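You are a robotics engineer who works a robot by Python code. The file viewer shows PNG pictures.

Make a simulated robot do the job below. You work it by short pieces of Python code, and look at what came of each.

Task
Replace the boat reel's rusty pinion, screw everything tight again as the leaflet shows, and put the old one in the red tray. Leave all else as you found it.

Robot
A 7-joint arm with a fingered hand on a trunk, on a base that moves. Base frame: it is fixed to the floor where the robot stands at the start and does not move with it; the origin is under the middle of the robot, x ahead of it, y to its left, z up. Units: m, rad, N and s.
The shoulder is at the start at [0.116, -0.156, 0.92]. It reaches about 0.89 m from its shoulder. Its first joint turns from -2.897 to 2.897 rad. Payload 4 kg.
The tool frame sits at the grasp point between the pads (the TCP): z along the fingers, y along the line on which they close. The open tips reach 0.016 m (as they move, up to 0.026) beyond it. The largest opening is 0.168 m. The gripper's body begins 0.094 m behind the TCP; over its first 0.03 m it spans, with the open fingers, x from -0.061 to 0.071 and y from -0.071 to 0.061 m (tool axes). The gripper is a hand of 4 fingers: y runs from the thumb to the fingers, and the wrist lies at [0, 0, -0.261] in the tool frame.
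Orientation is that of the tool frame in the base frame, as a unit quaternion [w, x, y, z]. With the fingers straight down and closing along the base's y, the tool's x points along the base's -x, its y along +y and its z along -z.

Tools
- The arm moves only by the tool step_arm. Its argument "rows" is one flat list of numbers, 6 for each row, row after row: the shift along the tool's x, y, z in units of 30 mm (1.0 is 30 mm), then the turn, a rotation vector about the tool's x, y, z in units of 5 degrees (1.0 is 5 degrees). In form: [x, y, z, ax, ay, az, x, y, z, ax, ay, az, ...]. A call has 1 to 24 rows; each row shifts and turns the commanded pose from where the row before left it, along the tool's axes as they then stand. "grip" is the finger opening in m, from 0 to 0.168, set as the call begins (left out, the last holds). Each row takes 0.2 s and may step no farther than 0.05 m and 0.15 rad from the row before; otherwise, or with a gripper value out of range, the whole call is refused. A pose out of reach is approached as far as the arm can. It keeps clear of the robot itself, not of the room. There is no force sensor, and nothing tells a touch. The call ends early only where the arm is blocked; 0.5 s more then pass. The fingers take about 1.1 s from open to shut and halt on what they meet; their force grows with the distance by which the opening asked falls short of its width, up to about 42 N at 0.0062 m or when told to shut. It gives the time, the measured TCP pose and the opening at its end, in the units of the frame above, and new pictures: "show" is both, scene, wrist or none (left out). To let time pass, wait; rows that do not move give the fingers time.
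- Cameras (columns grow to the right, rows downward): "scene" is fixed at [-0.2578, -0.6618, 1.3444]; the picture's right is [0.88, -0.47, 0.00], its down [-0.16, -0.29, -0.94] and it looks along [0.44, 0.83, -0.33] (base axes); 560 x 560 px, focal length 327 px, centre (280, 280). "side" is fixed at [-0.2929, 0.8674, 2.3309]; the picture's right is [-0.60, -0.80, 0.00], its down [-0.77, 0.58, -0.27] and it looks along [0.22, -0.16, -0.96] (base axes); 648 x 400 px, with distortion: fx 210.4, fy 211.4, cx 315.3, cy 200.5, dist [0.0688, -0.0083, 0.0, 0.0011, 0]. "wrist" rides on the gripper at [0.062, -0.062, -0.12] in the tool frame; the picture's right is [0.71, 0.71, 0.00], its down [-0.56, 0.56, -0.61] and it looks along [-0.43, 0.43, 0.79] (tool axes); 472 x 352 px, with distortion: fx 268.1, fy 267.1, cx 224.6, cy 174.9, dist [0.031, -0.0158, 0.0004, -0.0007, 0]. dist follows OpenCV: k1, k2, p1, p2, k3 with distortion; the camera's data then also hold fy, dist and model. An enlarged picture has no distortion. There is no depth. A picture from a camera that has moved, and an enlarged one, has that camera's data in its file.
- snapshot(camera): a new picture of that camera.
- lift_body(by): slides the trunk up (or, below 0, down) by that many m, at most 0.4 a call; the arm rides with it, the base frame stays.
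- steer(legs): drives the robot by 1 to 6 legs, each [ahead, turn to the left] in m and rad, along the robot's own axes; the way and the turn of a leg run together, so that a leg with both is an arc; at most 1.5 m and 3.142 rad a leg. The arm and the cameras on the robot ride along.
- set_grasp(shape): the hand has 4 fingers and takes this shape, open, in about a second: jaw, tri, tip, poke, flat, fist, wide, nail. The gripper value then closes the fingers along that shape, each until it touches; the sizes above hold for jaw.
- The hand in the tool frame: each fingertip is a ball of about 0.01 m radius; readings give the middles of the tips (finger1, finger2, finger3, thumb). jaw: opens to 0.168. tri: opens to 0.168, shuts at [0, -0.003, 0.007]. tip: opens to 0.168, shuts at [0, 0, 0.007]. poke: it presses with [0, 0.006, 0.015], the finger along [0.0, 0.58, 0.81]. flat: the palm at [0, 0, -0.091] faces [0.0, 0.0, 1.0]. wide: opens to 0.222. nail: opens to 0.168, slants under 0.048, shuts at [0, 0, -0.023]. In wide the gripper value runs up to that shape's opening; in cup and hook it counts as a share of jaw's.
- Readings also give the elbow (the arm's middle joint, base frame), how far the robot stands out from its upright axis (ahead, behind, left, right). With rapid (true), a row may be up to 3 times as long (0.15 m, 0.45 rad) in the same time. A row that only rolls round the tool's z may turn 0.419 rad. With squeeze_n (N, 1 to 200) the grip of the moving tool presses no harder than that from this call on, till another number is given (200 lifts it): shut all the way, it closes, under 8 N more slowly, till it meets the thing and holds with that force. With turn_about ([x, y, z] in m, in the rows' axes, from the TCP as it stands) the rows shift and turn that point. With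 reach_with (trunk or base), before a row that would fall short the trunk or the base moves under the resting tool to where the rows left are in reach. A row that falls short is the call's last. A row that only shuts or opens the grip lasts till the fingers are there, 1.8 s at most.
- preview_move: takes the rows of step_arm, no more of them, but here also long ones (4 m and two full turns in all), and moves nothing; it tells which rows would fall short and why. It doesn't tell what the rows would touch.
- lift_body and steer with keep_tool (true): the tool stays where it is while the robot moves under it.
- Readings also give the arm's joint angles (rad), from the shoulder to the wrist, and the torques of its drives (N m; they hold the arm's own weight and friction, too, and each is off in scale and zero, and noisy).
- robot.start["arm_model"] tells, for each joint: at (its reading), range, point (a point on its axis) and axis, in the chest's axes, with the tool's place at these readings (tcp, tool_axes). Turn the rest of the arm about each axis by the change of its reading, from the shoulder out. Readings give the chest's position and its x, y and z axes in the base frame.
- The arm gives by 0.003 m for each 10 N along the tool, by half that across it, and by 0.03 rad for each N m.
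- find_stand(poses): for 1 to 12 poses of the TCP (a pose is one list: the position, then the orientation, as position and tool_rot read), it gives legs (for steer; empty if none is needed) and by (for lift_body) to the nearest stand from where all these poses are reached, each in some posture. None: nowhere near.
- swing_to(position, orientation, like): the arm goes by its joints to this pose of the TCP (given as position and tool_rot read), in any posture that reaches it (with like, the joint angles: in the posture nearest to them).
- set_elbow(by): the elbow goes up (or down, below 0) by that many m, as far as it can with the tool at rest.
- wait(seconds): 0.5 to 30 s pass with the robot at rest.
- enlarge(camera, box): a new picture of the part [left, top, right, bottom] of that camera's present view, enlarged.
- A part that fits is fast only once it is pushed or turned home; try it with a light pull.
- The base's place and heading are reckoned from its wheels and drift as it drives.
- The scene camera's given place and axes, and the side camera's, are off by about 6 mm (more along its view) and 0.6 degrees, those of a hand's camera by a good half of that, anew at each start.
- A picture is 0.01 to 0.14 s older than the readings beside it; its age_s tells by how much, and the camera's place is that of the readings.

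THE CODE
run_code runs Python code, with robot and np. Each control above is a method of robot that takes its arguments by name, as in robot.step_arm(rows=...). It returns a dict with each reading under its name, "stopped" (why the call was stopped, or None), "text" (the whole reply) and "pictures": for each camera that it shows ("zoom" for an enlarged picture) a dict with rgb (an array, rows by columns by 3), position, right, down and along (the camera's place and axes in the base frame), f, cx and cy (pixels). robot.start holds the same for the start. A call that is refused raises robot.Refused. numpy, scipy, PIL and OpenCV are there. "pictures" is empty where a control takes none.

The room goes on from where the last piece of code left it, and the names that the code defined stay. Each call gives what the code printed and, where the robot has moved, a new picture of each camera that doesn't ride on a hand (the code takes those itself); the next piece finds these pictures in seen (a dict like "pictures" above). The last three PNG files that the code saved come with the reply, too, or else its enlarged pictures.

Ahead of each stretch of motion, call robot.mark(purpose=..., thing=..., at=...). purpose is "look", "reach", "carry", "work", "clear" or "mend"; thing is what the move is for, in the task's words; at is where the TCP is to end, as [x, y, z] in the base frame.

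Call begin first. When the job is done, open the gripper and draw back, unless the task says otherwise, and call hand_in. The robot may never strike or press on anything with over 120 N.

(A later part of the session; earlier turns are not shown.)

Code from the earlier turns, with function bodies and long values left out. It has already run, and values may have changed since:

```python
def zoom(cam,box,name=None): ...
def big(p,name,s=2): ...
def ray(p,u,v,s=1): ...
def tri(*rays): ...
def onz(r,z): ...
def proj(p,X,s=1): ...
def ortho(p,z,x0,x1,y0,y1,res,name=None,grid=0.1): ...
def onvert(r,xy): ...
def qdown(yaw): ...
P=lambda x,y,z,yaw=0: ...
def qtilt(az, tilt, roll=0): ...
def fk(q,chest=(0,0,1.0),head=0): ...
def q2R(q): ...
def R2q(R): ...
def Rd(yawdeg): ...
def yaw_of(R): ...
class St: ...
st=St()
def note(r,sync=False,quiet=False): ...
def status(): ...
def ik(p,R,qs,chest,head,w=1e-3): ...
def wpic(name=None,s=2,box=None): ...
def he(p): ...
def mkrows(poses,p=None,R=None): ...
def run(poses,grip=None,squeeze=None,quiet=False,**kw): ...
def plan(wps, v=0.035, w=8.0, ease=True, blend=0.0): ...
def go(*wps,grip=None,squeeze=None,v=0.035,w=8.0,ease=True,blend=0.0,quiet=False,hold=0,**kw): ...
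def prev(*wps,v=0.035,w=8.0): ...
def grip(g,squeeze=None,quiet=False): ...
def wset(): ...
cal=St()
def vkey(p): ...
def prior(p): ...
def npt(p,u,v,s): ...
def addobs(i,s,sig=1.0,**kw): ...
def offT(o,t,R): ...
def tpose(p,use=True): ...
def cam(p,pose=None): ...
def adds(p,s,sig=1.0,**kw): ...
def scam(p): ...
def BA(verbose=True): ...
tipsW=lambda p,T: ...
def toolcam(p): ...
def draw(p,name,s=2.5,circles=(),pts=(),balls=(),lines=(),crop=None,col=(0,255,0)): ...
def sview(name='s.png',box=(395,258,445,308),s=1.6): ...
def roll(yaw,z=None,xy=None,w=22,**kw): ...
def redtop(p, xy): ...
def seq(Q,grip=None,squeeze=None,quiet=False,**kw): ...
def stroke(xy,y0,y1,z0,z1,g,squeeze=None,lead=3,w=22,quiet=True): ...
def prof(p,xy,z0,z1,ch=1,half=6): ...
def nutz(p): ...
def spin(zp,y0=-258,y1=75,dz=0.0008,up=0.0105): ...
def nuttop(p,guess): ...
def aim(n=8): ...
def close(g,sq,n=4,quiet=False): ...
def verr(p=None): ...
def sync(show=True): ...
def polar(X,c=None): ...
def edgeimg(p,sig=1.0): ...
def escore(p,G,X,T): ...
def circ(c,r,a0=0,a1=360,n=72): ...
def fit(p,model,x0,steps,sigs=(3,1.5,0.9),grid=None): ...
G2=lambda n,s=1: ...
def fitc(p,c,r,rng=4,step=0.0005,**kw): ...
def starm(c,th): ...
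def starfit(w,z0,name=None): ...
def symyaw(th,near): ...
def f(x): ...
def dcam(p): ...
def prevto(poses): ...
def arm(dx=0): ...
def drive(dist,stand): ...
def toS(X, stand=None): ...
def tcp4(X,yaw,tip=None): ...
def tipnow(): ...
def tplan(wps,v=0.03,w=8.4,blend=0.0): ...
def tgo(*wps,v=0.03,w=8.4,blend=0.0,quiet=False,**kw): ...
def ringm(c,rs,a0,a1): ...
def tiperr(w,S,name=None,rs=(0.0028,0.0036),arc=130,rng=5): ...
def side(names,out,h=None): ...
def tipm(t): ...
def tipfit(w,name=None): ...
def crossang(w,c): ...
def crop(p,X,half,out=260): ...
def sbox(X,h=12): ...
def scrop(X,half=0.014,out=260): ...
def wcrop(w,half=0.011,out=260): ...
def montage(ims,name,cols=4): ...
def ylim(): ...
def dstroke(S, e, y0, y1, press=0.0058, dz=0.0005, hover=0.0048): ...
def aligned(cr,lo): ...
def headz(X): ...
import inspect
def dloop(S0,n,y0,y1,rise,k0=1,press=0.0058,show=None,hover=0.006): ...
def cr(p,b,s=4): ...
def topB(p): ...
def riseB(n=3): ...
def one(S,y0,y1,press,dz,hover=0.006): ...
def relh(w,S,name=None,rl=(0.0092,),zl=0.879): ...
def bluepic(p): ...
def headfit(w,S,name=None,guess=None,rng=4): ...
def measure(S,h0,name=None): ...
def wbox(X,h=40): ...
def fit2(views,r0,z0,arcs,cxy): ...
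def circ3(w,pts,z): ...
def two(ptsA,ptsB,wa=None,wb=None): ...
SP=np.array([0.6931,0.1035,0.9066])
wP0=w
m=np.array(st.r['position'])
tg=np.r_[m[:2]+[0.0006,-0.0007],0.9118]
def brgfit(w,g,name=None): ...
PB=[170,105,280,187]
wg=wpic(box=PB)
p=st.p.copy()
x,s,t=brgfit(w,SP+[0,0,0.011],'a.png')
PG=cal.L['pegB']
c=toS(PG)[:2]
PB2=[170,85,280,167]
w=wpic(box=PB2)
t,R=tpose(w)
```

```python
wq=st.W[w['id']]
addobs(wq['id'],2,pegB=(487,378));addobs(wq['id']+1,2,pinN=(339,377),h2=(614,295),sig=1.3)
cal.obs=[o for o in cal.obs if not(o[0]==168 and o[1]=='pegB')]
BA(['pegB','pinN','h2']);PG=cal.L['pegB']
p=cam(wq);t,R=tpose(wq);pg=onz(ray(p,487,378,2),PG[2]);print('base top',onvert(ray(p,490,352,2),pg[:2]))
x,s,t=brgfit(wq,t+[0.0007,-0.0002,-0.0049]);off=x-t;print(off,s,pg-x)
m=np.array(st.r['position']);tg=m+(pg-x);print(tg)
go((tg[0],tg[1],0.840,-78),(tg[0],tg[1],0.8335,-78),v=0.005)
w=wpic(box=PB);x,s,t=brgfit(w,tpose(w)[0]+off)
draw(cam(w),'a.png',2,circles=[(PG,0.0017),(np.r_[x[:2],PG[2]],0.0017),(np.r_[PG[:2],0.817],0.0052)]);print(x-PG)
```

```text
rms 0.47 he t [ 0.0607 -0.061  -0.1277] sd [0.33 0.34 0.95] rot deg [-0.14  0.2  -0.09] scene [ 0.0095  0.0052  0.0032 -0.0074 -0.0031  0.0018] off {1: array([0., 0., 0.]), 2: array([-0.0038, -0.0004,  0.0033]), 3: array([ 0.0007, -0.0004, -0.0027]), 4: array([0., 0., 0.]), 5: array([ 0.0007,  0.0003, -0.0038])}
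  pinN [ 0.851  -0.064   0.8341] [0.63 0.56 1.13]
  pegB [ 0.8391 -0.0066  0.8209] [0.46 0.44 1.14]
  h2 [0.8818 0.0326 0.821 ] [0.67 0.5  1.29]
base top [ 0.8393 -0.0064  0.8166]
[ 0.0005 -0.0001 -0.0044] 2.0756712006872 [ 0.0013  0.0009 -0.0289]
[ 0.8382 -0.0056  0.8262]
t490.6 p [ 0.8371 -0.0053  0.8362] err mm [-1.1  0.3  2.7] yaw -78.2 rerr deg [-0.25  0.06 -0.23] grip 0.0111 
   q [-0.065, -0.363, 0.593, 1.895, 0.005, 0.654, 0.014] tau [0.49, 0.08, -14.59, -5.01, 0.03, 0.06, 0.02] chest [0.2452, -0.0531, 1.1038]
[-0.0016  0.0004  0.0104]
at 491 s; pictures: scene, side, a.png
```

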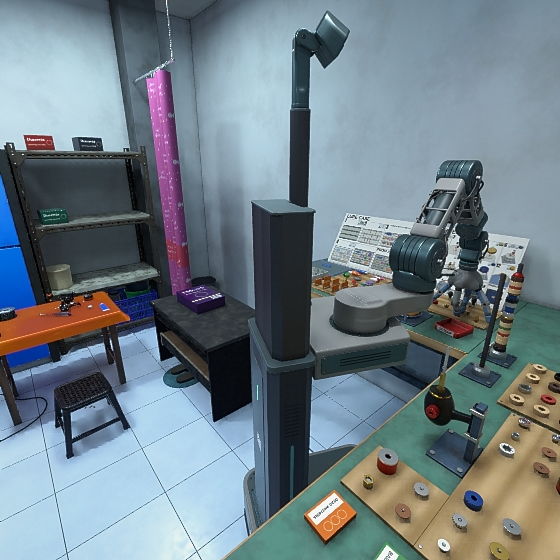

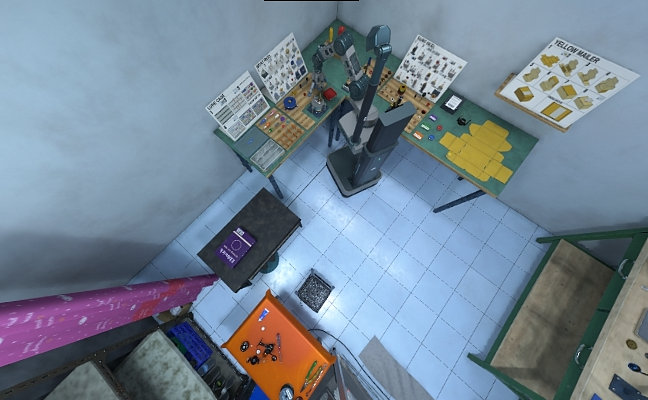

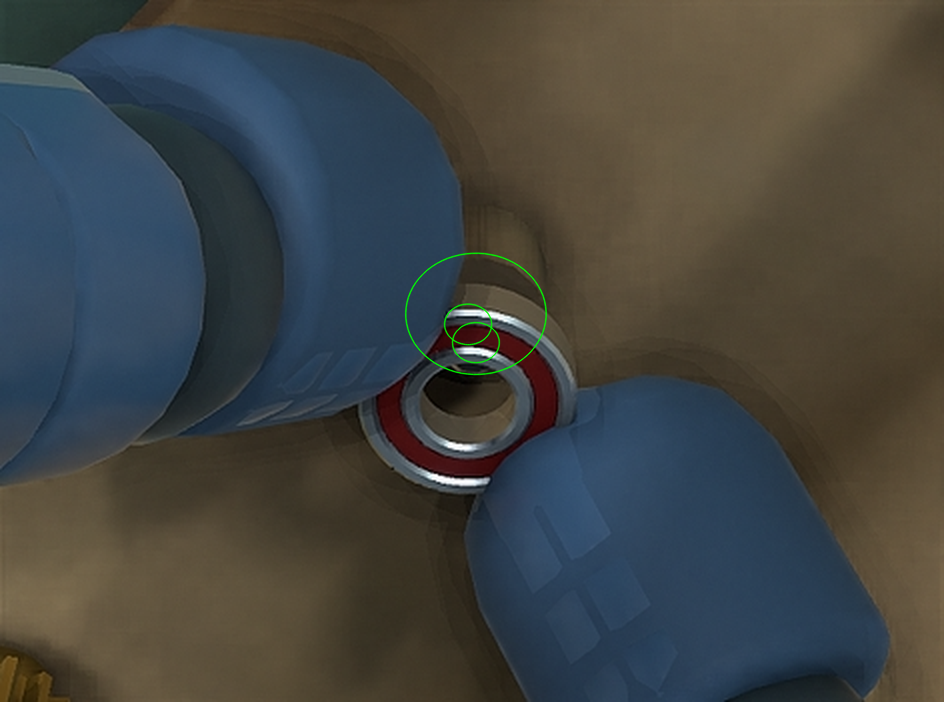

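```python
p=st.p.copy();c=p[:2]+[0.0015,-0.0004]
go((c[0],c[1],p[2]-0.002,-78),(c[0],c[1],p[2]-0.0045,-78),v=0.002)
w=wpic(box=PB);x,s,t=brgfit(w,tpose(w)[0]+off)
draw(cam(w),'a.png',2,circles=[(PG,0.0017),(np.r_[x[:2],PG[2]],0.0017),(np.r_[PG[:2],0.817],0.0052)]);print(x-PG)
```

```text
t491.6 p [ 0.8374 -0.0067  0.8313] err mm [-2.3 -0.7  2.3] yaw -78.2 rerr deg [-0.25  0.06 -0.23] grip 0.0111 
   q [-0.065, -0.361, 0.607, 1.892, 0.005, 0.644, 0.012] tau [0.07, 0.32, -13.91, -4.96, 0.04, 0.03, 0.06] chest [0.2451, -0.0532, 1.1038]
[-0.0007 -0.0003  0.0059]
at 492 s; pictures: scene, side, a.png
```

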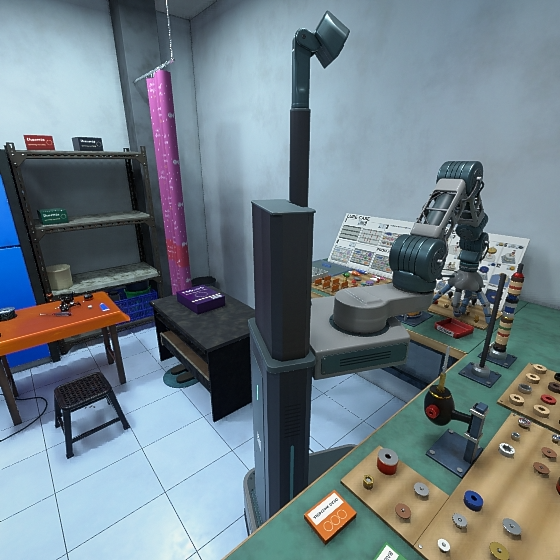

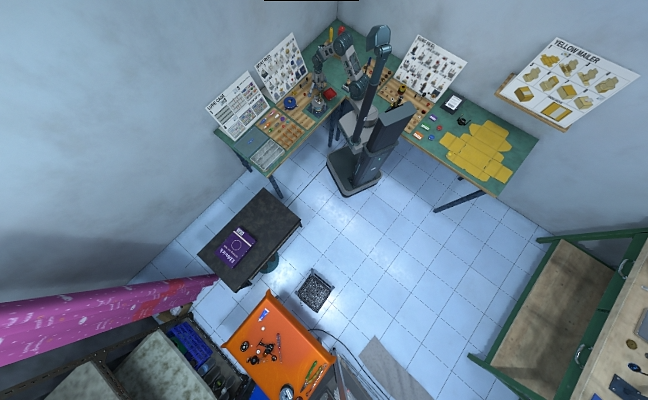

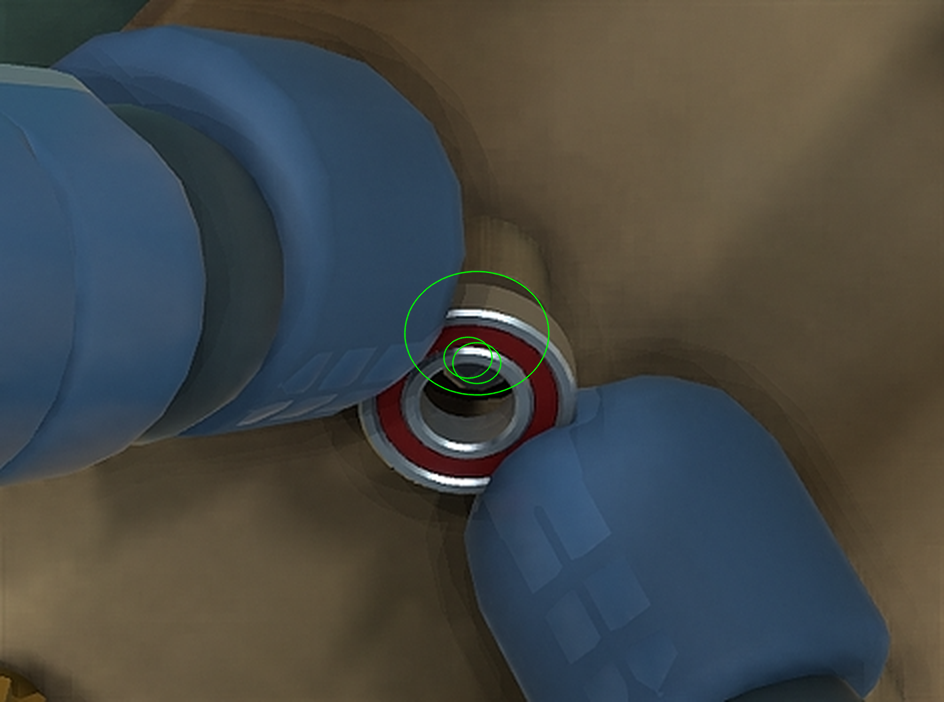

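```python
p=st.p.copy();c=p[:2]+[0.0004,0.0002]
go((c[0],c[1],p[2]-0.0056,-78),v=0.002)
w=wpic(box=PB);x,s,t=brgfit(w,tpose(w)[0]+off)
draw(cam(w),'a.png',2,circles=[(PG,0.0017)]);print(x-PG,x-t)
```

```text
t492.6 p [ 0.8392 -0.0067  0.8247] err mm [-0.9 -0.9  1.3] yaw -78.2 rerr deg [-0.32 -0.03 -0.23] grip 0.0112 
   q [-0.065, -0.36, 0.627, 1.883, 0.005, 0.634, 0.012] tau [-0.83, 0.0, -12.29, -4.79, -0.35, -0.27, 0.09] chest [0.2447, -0.0533, 1.1039]
[ 0.0008 -0.0005 -0.0005] [ 0.0007 -0.0001 -0.0046]
at 493 s; pictures: scene, side, a.png
```

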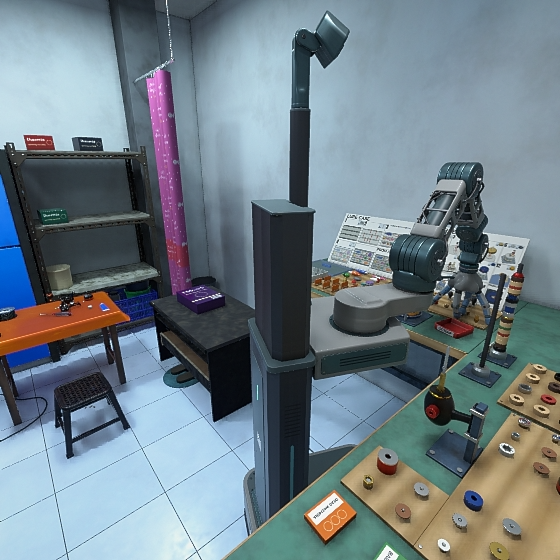

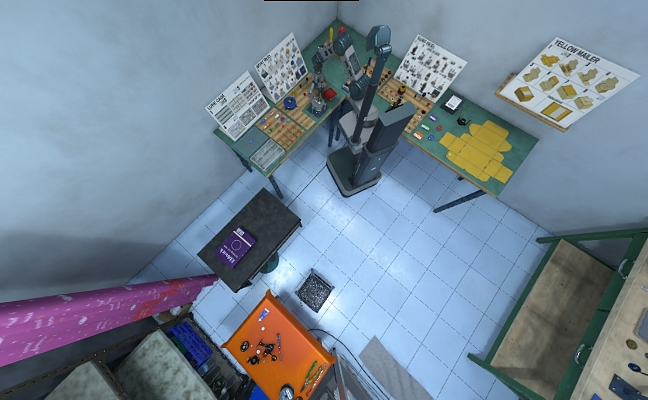

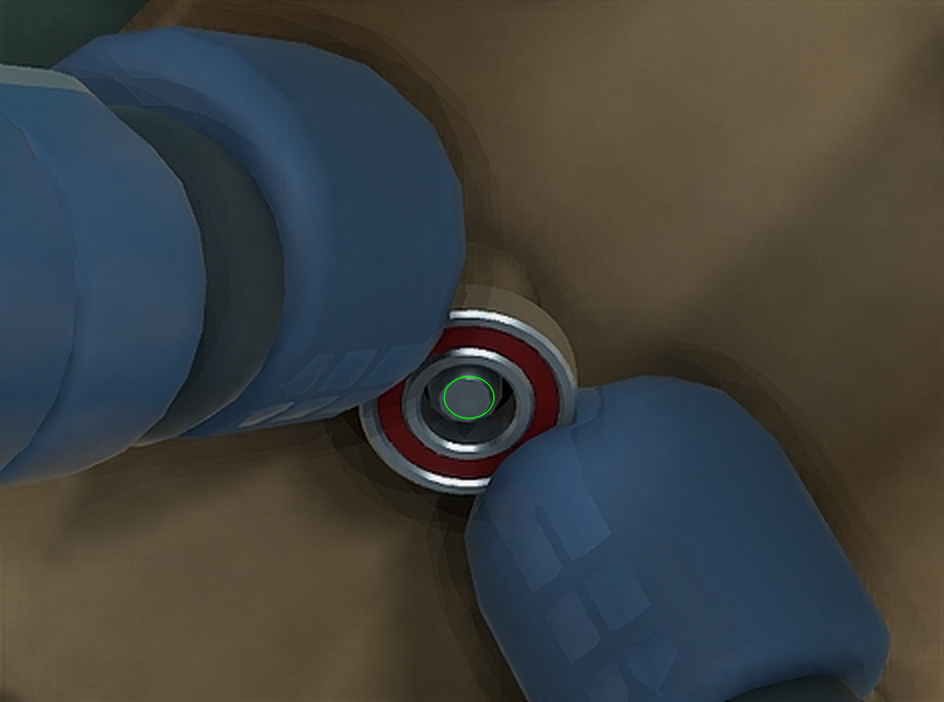

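```python
robot.mark(purpose='clear',thing='bearing',at=[0.839,-0.007,0.86])
sync();brg_park=dict(cmd=st.p.copy(),meas=np.array(st.r['position']));p=st.p.copy()
seq([np.r_[p+[0,0,0.0005],-78]]*2,grip=0.026)
w=wpic(box=PB);x,s,t=brgfit(w,tpose(w)[0]+off,'a.png');print(x,s);BRP=x.copy()
robot.mark(purpose='reach',thing='rusty pinion',at=[0.692,0.104,0.910])
c=toS(SP)[:2]+[0.0005,0]
go((p[0],p[1],0.85,-78),(p[0]-0.03,p[1]+0.035,0.92,-78),(c[0]+0.035,c[1],0.97,-78),(c[0],c[1],0.965,-78),(c[0],c[1],0.935,-78),(c[0],c[1],0.925,-78),v=0.025)
w=wpic('b.png',2,box=[170,90,280,172]);wO=w;print(w['id'])
```

```text
aim - record mm [ 0.2 -0.6  0.8]
t494.2 p [ 0.8389 -0.005   0.826 ] err mm [-1.3  1.4  1.3] yaw -78.2 rerr deg [-0.25  0.06 -0.23] grip 0.0278 
   q [-0.066, -0.361, 0.625, 1.888, 0.005, 0.632, 0.014] tau [0.6, -0.08, -14.19, -4.76, 0.05, 0.03, 0.02] chest [0.2451, -0.0532, 1.1037]
[ 0.8397 -0.0071  0.8202] 2.640829911364282
t497.4 p [0.6918 0.1061 0.9259] err mm [-0.9  2.9  0.9] yaw -78.2 rerr deg [-0.32 -0.03 -0.23] grip 0.0261 
   q [-0.291, -0.531, 0.037, 2.323, 0.005, 0.785, 0.408] tau [1.12, 0.09, -8.63, -5.29, -0.1, 0.04, -0.01] chest [0.2452, -0.0532, 1.1038]
178
at 497 s; pictures: scene, side, a.png, b.png
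```

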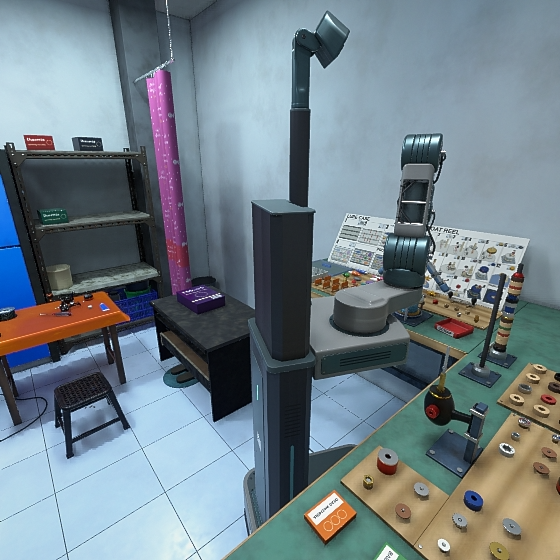

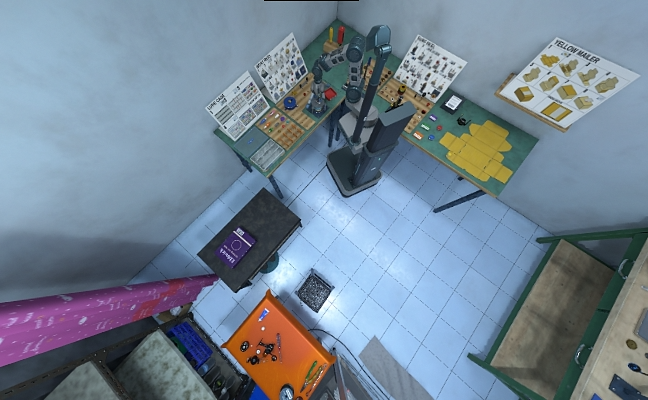

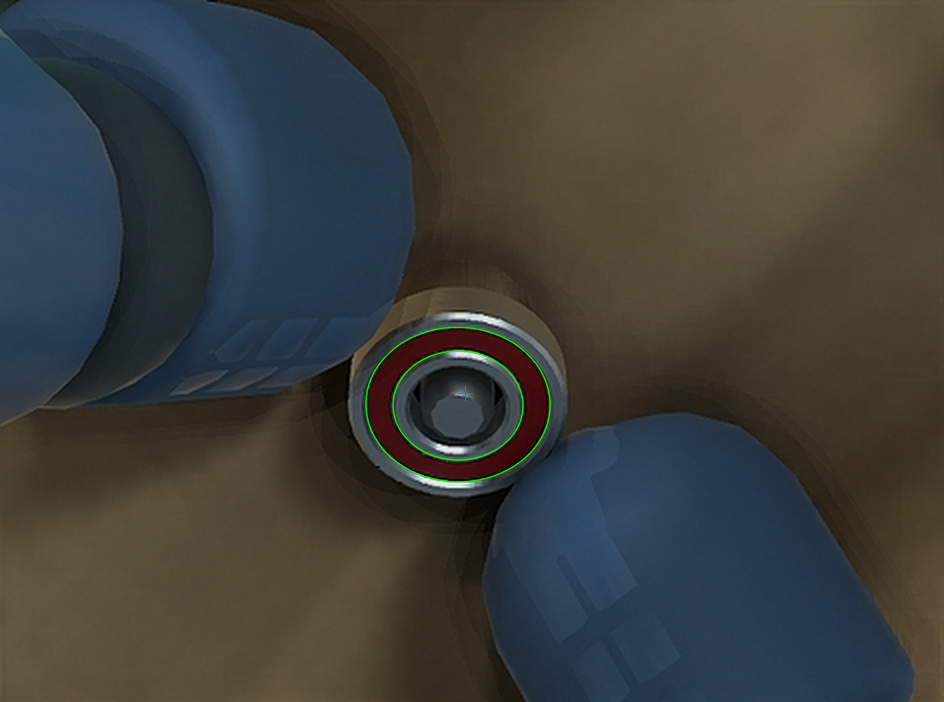

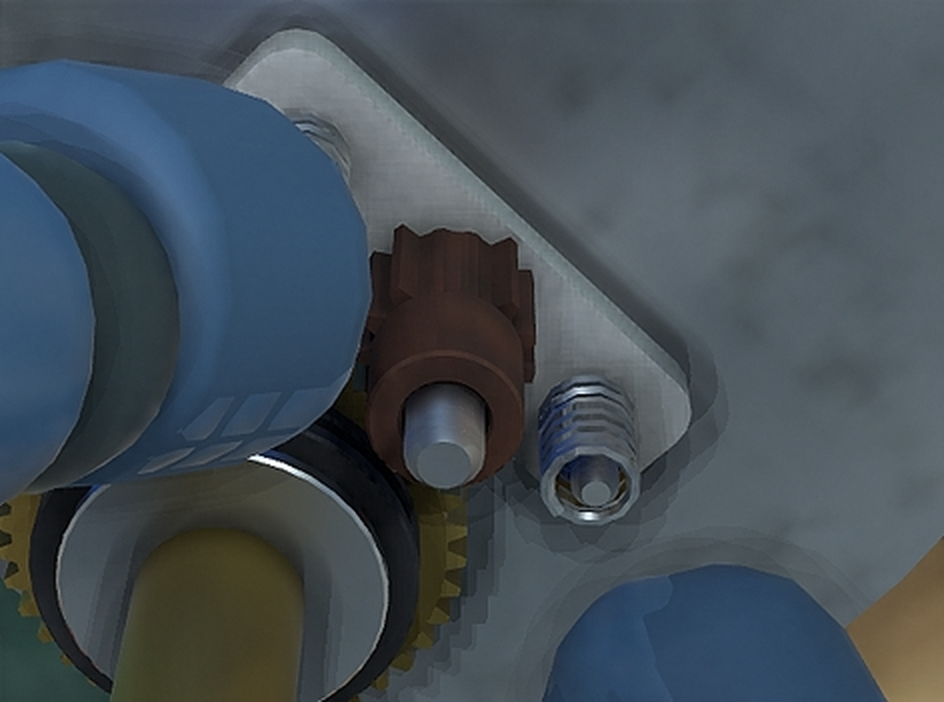

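```python
p=cam(wO);t,R=tpose(wO);sp=onz(ray(p,442,465,2),0.9094);print(sp,sp-t)
print('collar top',onvert(ray(p,443,356,2),sp[:2]+0.0057*np.array([np.cos(np.radians(147)),np.sin(np.radians(147))])), np.linalg.norm(onz(ray(p,367,415,2),0.902)-onz(ray(p,525,415,2),0.902)))
m=np.array(st.r['position']);tg=m[:2]+(sp-t)[:2];print(tg)
go((tg[0],tg[1]-0.0005,0.915,-78),(tg[0],tg[1]-0.0005,0.9097,-78),grip=0.024,v=0.004)
w=wpic(box=PB);p=cam(w);t,R=tpose(w)
draw(p,'a.png',2,circles=[(np.r_[t[:2],0.9094],0.0018),(np.r_[t[:2],0.9027],0.006)]);print(t)
```

```text
[0.6932 0.1025 0.9094] [ 0.0012 -0.0028 -0.0164]
collar top [0.6884 0.1057 0.9034] 0.011999319487413257
[0.693  0.1033]
t498.9 p [0.691  0.1033 0.9086] err mm [-2.   0.5 -1.1] yaw -78.2 rerr deg [-0.25  0.06 -0.23] grip 0.0248 
   q [-0.288, -0.529, 0.082, 2.342, 0.003, 0.721, 0.403] tau [0.94, -0.38, -8.58, -5.3, 0.03, -0.01, 0.04] chest [0.245, -0.0532, 1.1038]
[0.692  0.1037 0.909 ]
at 499 s; pictures: scene, side, a.png
```

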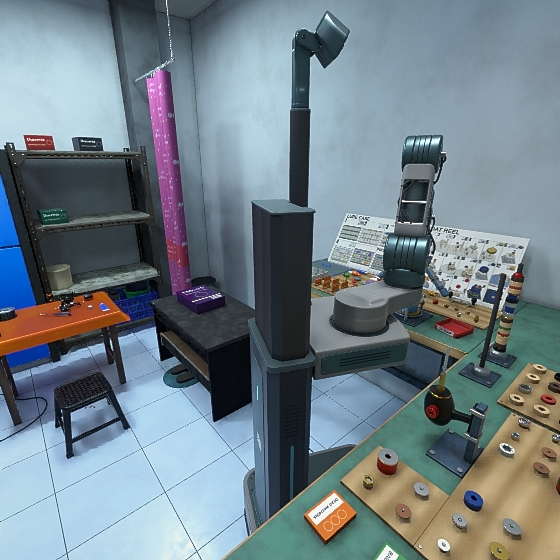

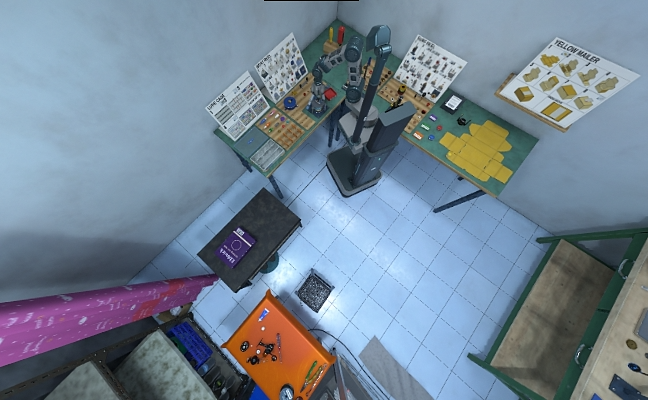

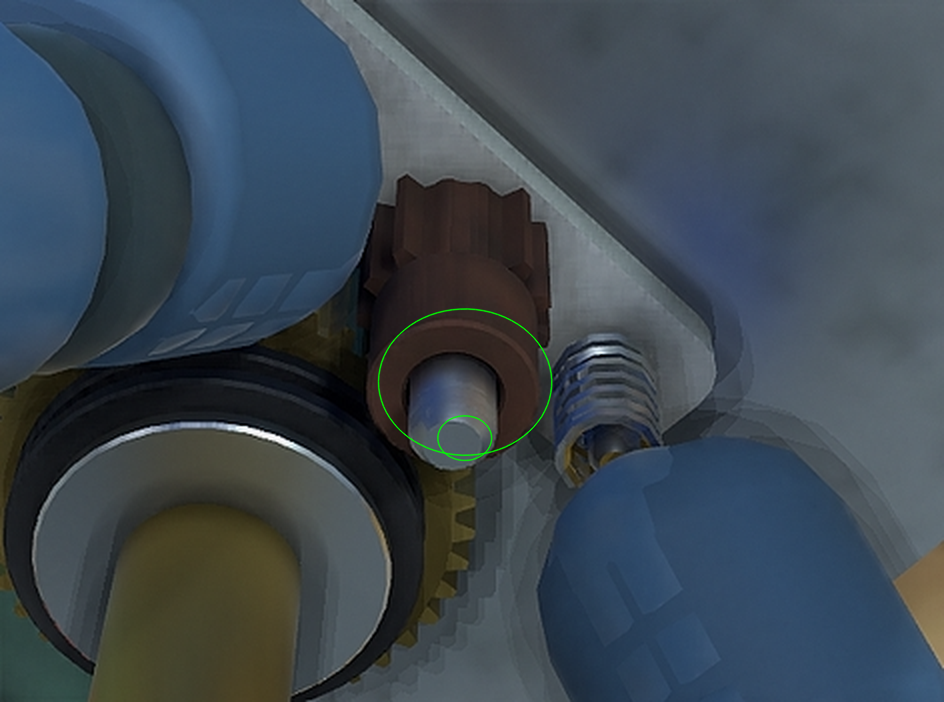

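```python
p=st.p.copy();c=p[:2]+[0.0004,-0.0007]
seq([[c[0],c[1],p[2]+0.0002,-78]]*3,grip=0.002,squeeze=8)
print(st.r['fingertips'])
wg=wpic('a.png',2,box=PB)
robot.mark(purpose='carry',thing='rusty pinion (to the red tray)',at=[0.74,-0.065,0.835])
go((c[0],c[1],p[2]+0.012,-78),v=0.004)
w=wpic('b.png',2,box=PB)
```

```text
t500.5 p [0.692  0.1032 0.9104] err mm [-1.4  1.1  0.5] yaw -78.2 rerr deg [-0.25  0.06 -0.23] grip 0.0212 
   q [-0.286, -0.527, 0.08, 2.342, 0.003, 0.721, 0.4] tau [1.16, 0.58, -7.98, -4.97, 0.3, 0.14, 0.0] chest [0.245, -0.0531, 1.1038]
[[0.1064, 0.0005, 0.0009], [-0.0007, 0.0201, 0.0073], [-0.1064, 0.0001, 0.0013], [-0.0002, -0.02, 0.0069]]
t502.6 p [0.6925 0.1012 0.9202] err mm [-0.9 -0.9 -1.5] yaw -78.2 rerr deg [-0.25  0.06 -0.23] grip 0.0015 
   q [-0.284, -0.529, 0.047, 2.334, 0.003, 0.764, 0.4] tau [0.51, 0.01, -7.84, -5.68, 0.01, 0.01, 0.08] chest [0.2451, -0.0531, 1.1038]
at 503 s; pictures: scene, side, a.png, b.png
```

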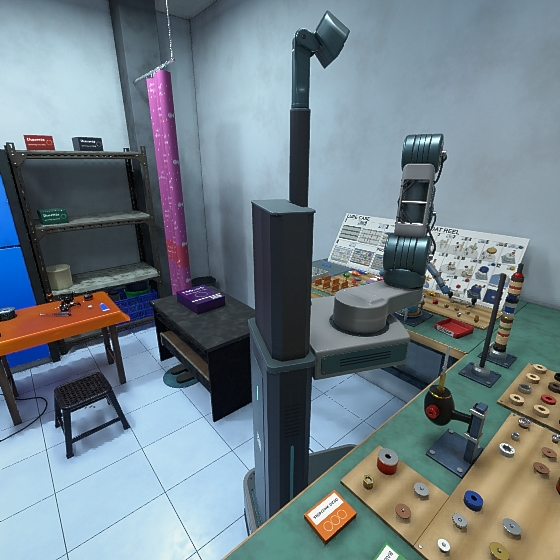

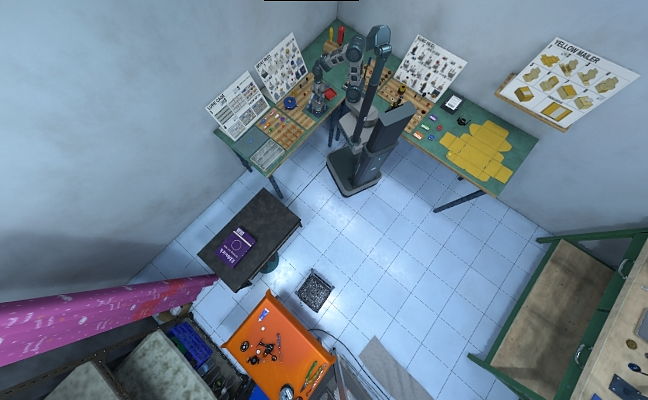

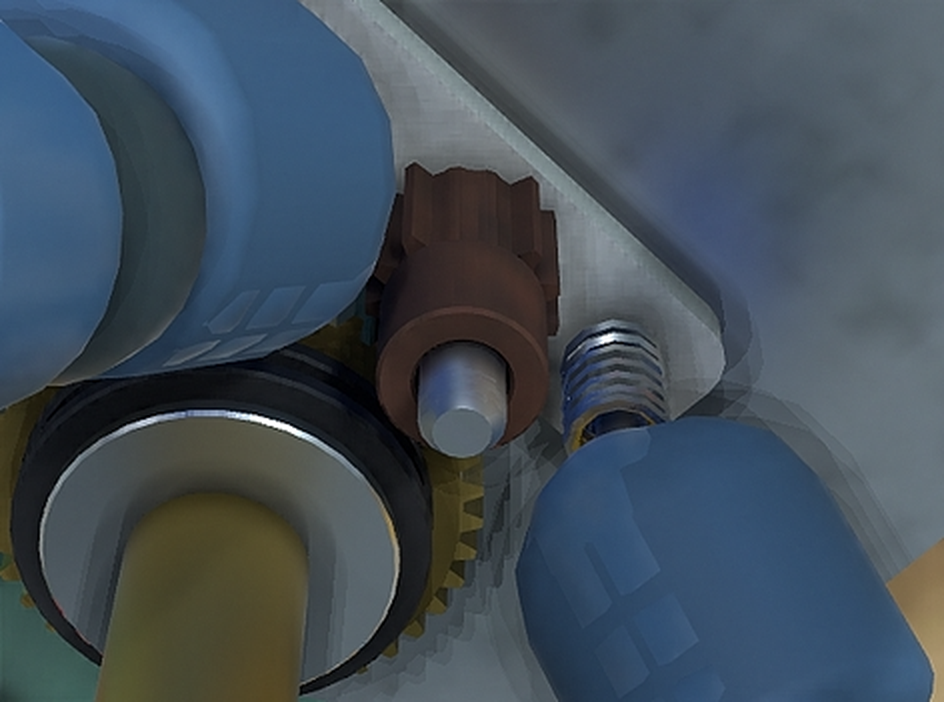

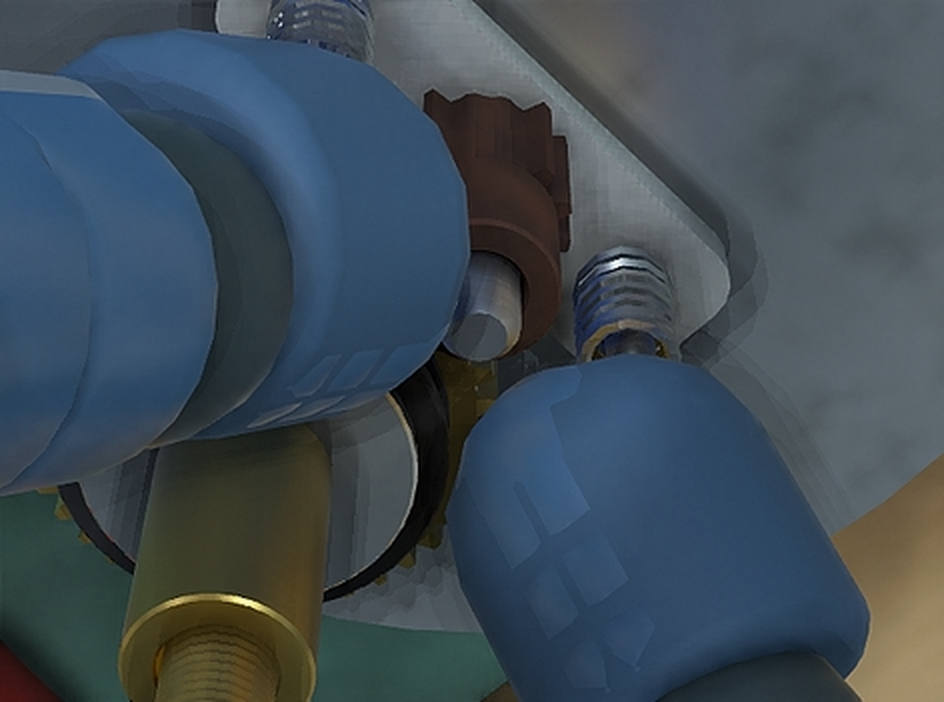

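```python
robot.mark(purpose='mend',thing='rusty pinion (grip anew, beside the spring posts)',at=[0.692,0.103,0.910])
sync();p=st.p.copy();c=p[:2]+[-0.0002,0.0007]
seq([[p[0],p[1],p[2]+0.0003,-77]]*2+[[c[0],c[1],p[2],-70],[c[0],c[1],p[2]-0.002,-62],[c[0],c[1],0.9175,-55],[c[0],c[1],0.916,-50]],grip=0.02,squeeze=8)
w=wpic(box=PB);pp=cam(w);t,R=tpose(w)
draw(pp,'a.png',2,circles=[(np.r_[t[:2],0.9094],0.0018),(np.r_[t[:2],0.9030],0.006)]);print(t,st.r['fingertips'])
```

```text
aim - record mm [-0.2  0.5 -0.1]
t504.3 p [0.6955 0.1036 0.9164] err mm [2.5 0.3 0.4] yaw -50.3 rerr deg [-0.36  0.04 -0.31] grip 0.0202 
   q [-0.223, -0.623, 0.086, 2.306, 0.007, 0.752, -0.056] tau [0.99, 0.2, -8.52, -5.09, 0.0, -0.05, 0.05] chest [0.2451, -0.0531, 1.1038]
[0.6959 0.1037 0.917 ] [[0.124, -0.0003, -0.0126], [-0.0004, 0.0198, 0.0069], [-0.124, -0.0001, -0.013], [0.0004, -0.0201, 0.0073]]
at 504 s; pictures: scene, side, a.png
```

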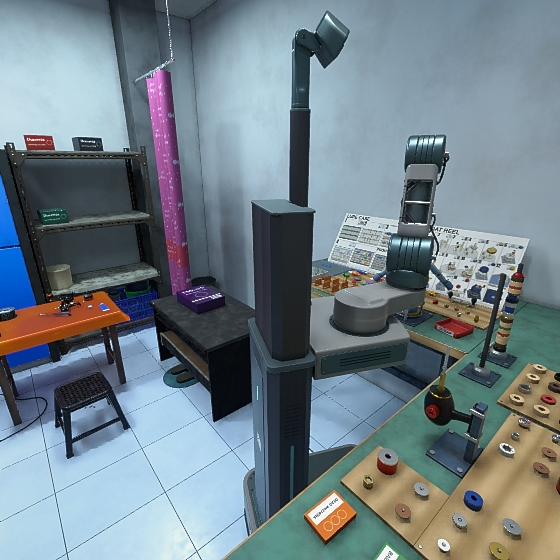

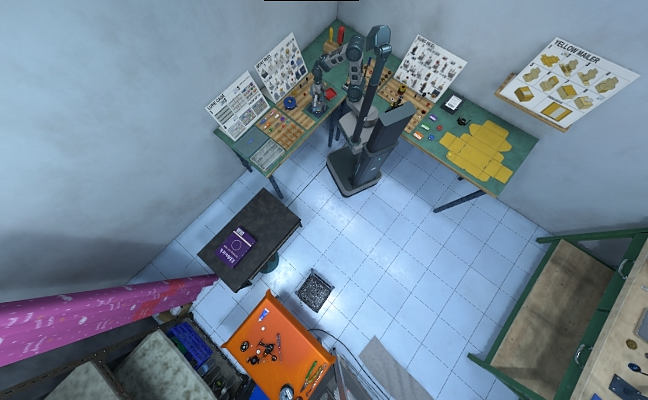

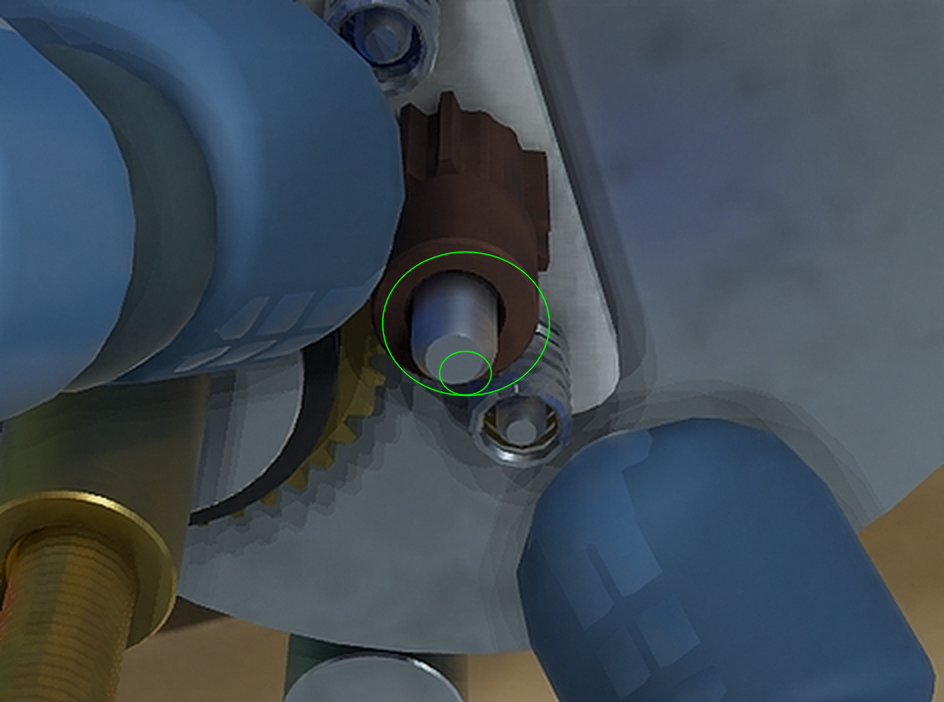

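```python
sp=onz(ray(pp,453,357,2),0.9094);d=(sp-t)[:2];print(d)
p=st.p.copy();c=p[:2]+d
go((c[0],c[1],0.9135,-50),(c[0],c[1],0.9098,-50),v=0.002)
w=wpic(box=PB);pp=cam(w);t,R=tpose(w)
draw(pp,'a.png',2,circles=[(np.r_[t[:2],0.9094],0.0018),(np.r_[t[:2],0.9030],0.006)]);print(t,st.r['fingertips'])
close(0.002,8,3)
wg=wpic('b.png',2,box=PB)
```

```text
[-0.0014 -0.0007]
t505.6 p [0.692  0.1025 0.9099] err mm [ 0.4 -0.1  0.1] yaw -50.4 rerr deg [-0.3  -0.11 -0.41] grip 0.0202 
   q [-0.223, -0.627, 0.094, 2.325, 0.007, 0.724, -0.051] tau [0.73, -0.16, -8.54, -5.32, -0.04, -0.05, -0.01] chest [0.2451, -0.0531, 1.1038]
[0.6926 0.1027 0.9101] [[0.124, -0.0003, -0.0126], [-0.0004, 0.0198, 0.0069], [-0.124, -0.0001, -0.013], [0.0004, -0.0201, 0.0073]]
t507.7 p [0.6902 0.1041 0.9099] err mm [-1.4  1.5  0.1] yaw -50.2 rerr deg [-0.26 -0.01 -0.16] grip 0.0129 
   q [-0.222, -0.627, 0.094, 2.325, 0.003, 0.723, -0.054] tau [1.85, 0.79, -8.53, -5.33, 0.82, 0.07, 0.07] chest [0.2449, -0.053, 1.1038]
   tips [[0.099, -0.0004, 0.0047], [-0.0004, 0.0131, 0.0054], [-0.0994, 0.0002, 0.0027], [-0.0002, -0.0112, 0.0038]]
at 508 s; pictures: scene, side, a.png, b.png
```

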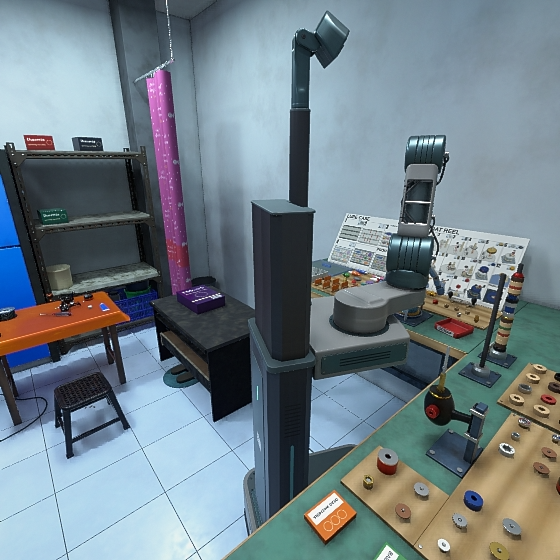

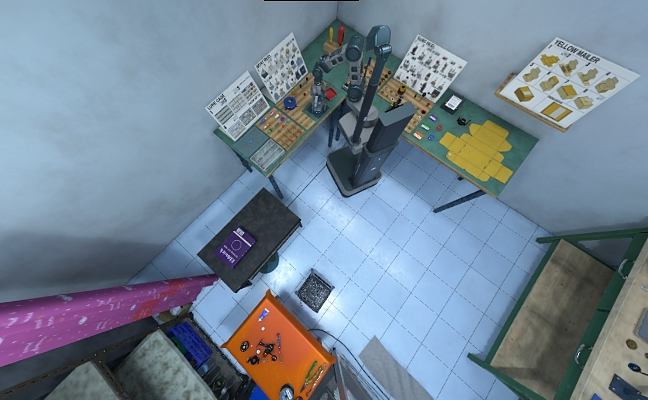

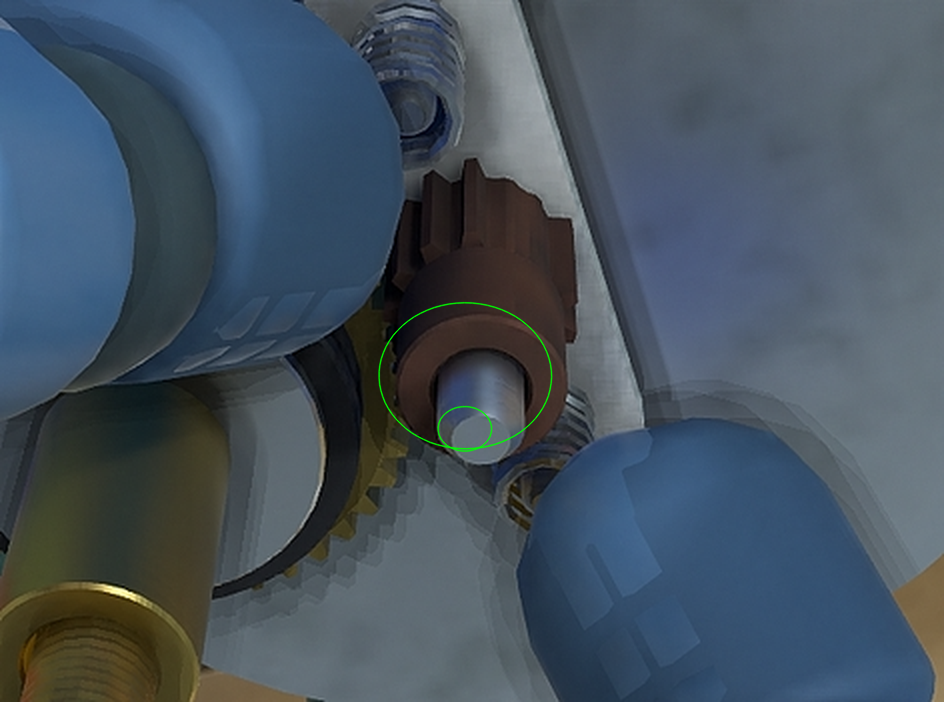

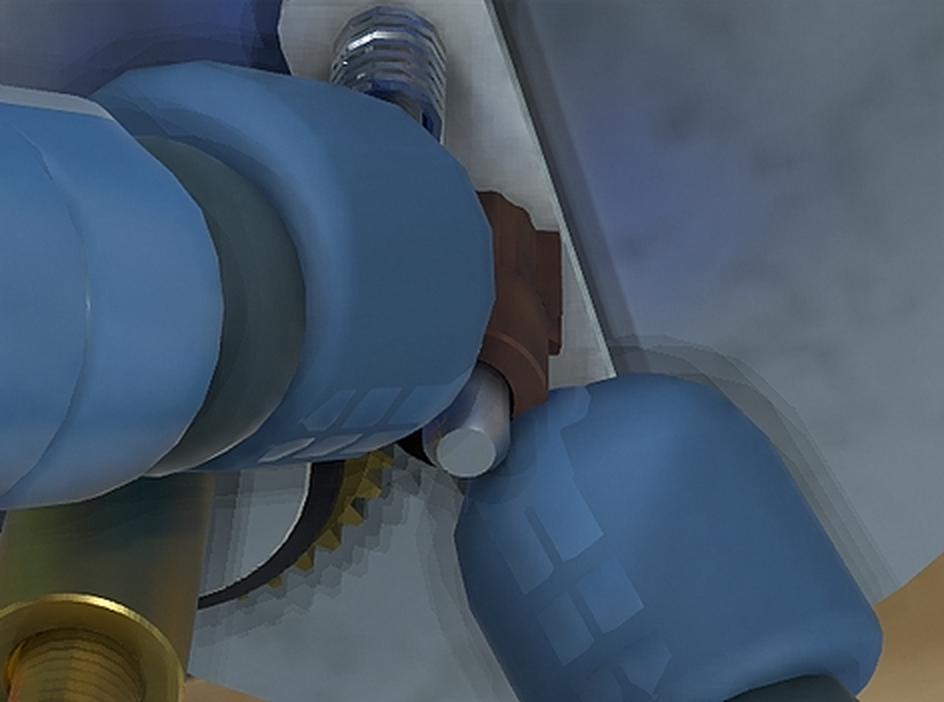

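```python
robot.mark(purpose='mend',thing='rusty pinion (change to the nail pinch)',at=[0.692,0.103,0.89])
sync();p=st.p.copy()
seq([[p[0],p[1],p[2]+0.0005,-50],[p[0]+0.0005,p[1],p[2]+0.002,-50],[p[0]+0.001,p[1],0.916,-50]],grip=0.024)
r=note(robot.set_grasp(shape='nail'),quiet=True)
close(0.024,8,2)
w=wpic('a.png',2);w2=wpic('b.png',2,box=[150,100,300,212]);print(st.r['text'])
```

```text
aim - record mm [ 0.1  0.4 -0.3]
t509.5 p [0.6933 0.1039 0.9153] err mm [ 0.6  0.9 -0.7] yaw -50.2 rerr deg [-0.3  -0.11 -0.21] grip 0.0245 
   q [-0.222, -0.625, 0.082, 2.313, 0.005, 0.747, -0.056] tau [0.93, -0.08, -8.81, -5.67, 0.04, 0.1, 0.01] chest [0.2452, -0.0531, 1.1038]
t513.2 p [0.6931 0.1039 0.9153] err mm [ 0.4  0.9 -0.7] yaw -50.2 rerr deg [-0.26 -0.01 -0.21] grip 0.0244 
   q [-0.222, -0.625, 0.082, 2.313, 0.005, 0.747, -0.056] tau [0.65, 0.16, -8.77, -5.49, 0.03, 0.01, 0.02] chest [0.2451, -0.0531, 1.1038]
   tips [[0.1236, -0.0001, -0.0121], [0.0001, 0.0217, -0.0239], [-0.1231, 0.0002, -0.0117], [-0.0005, -0.0203, -0.0232]]
clock: 513.2
position: [0.6931, 0.1039, 0.9153]
tool_rot: [0.001, 0.424, 0.905, -0.002]
grip_width: 0.0244
shape: nail
fingertips: [[0.1236, -0.0001, -0.0121], [0.0001, 0.0217, -0.0239], [-0.1231, 0.0002, -0.0117], [-0.0005, -0.0203, -0.0232]]
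joint angles: [-0.222, -0.625, 0.082, 2.313, 0.005, 0.747, -0.056]
joint torques: [0.65, 0.16, -8.77, -5.49, 0.03, 0.01, 0.02]
elbow: [0.5176, -0.0292, 1.3641]
joints allow a turn about the tool's z of: [3.491, -2.967]
trunk travel left (down, up): [-0.589, 0.001]
robot x, y, heading: [0.2435, -0.0514, -0.202]
stands out: [0.52, 0.261, 0.337, 0.267]
chest position: [0.2451, -0.0531, 1.1038]
chest axes: [[0.9792, -0.2031, 0.0], [0.2031, 0.9792, -0.0001], [0.0001, 0.0001, 1.0]]
at 513 s; pictures: scene, side, a.png, b.png
```

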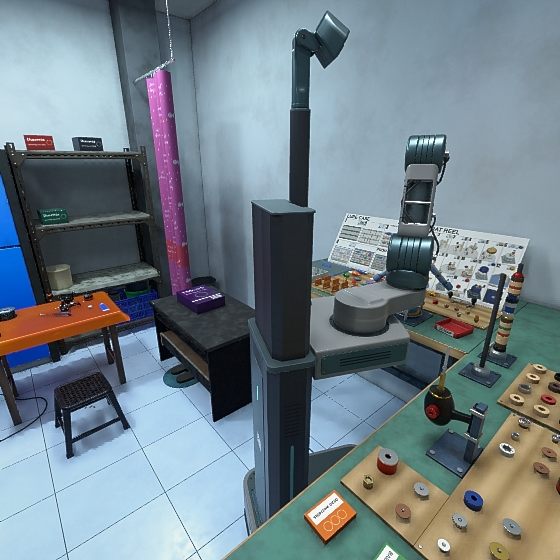

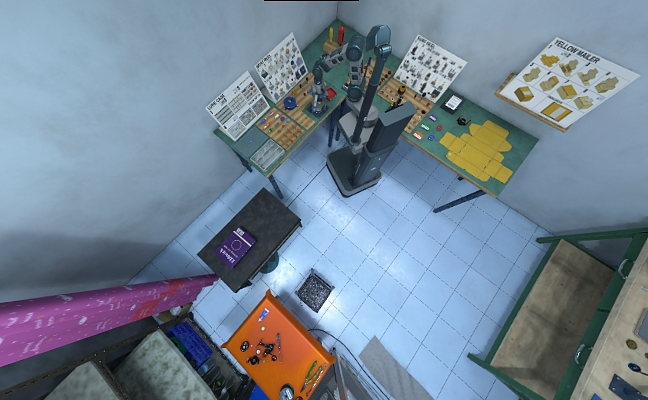

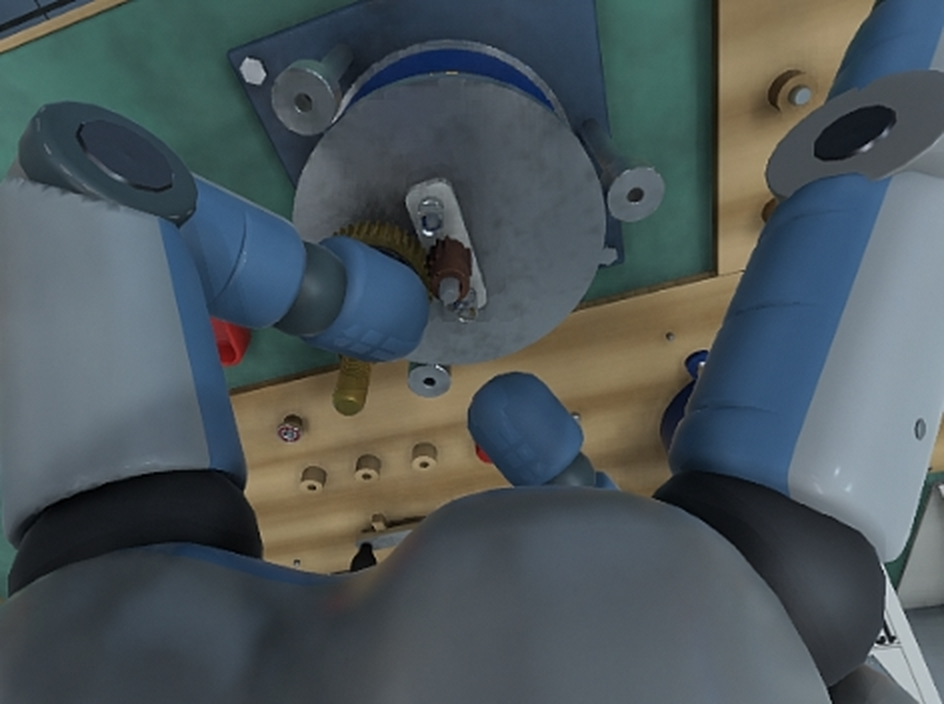

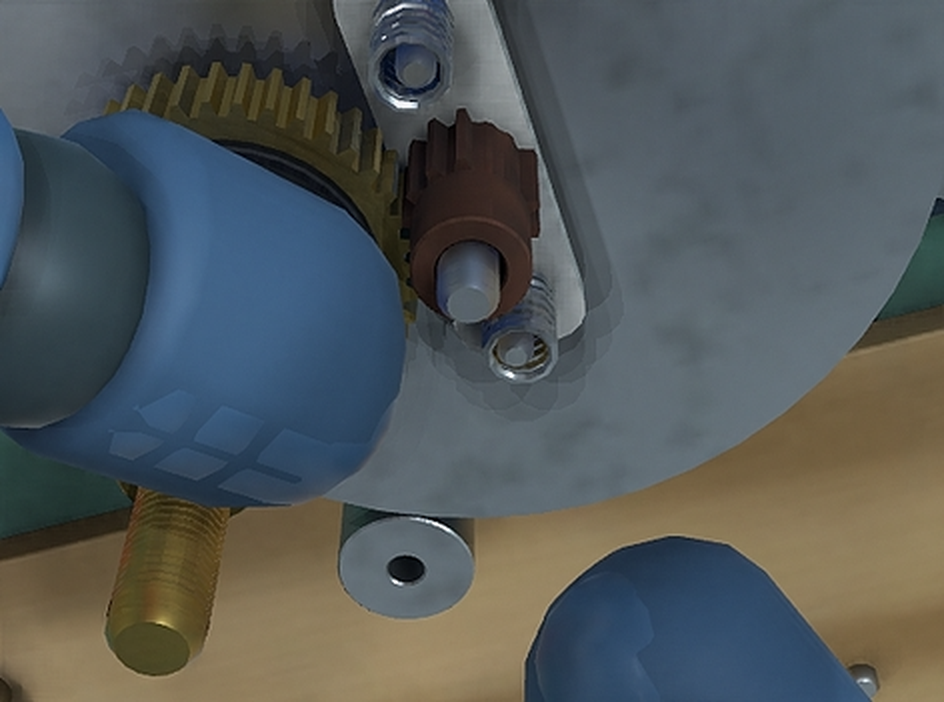

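```python
p=st.p.copy();c=toS(SP)[:2]
go((c[0],c[1],0.900,-62),(c[0],c[1],0.892,-66),v=0.008)
NB=[165,130,295,227]
w=wpic(box=NB);pp=cam(w);t,R=tpose(w)
mid=t+R@np.array([0,0.0007,-0.0235])
draw(pp,'a.png',2,circles=[(np.r_[mid[:2],0.9094],0.0018),(np.r_[mid[:2],0.9030],0.006)]);print(t,mid,st.r['fingertips'])
zoom('side',(308,88,330,110),'b.png')
```

```text
t514.6 p [0.6924 0.1033 0.8942] err mm [0.2 0.1 2.2] yaw -65.9 rerr deg [-0.29  0.19  0.08] grip 0.0243 
   q [-0.26, -0.565, 0.138, 2.346, 0.003, 0.663, 0.199] tau [0.4, -0.21, -8.63, -4.68, 0.0, -0.02, 0.02] chest [0.245, -0.0532, 1.1038]
[0.6933 0.1023 0.8936] [0.6941 0.1027 0.9171] [[0.1242, -0.0004, -0.0122], [0.0001, 0.0217, -0.0239], [-0.1243, 0.0001, -0.013], [-0.0005, -0.0203, -0.0232]]
at 515 s; pictures: scene, side, a.png, b.png
```

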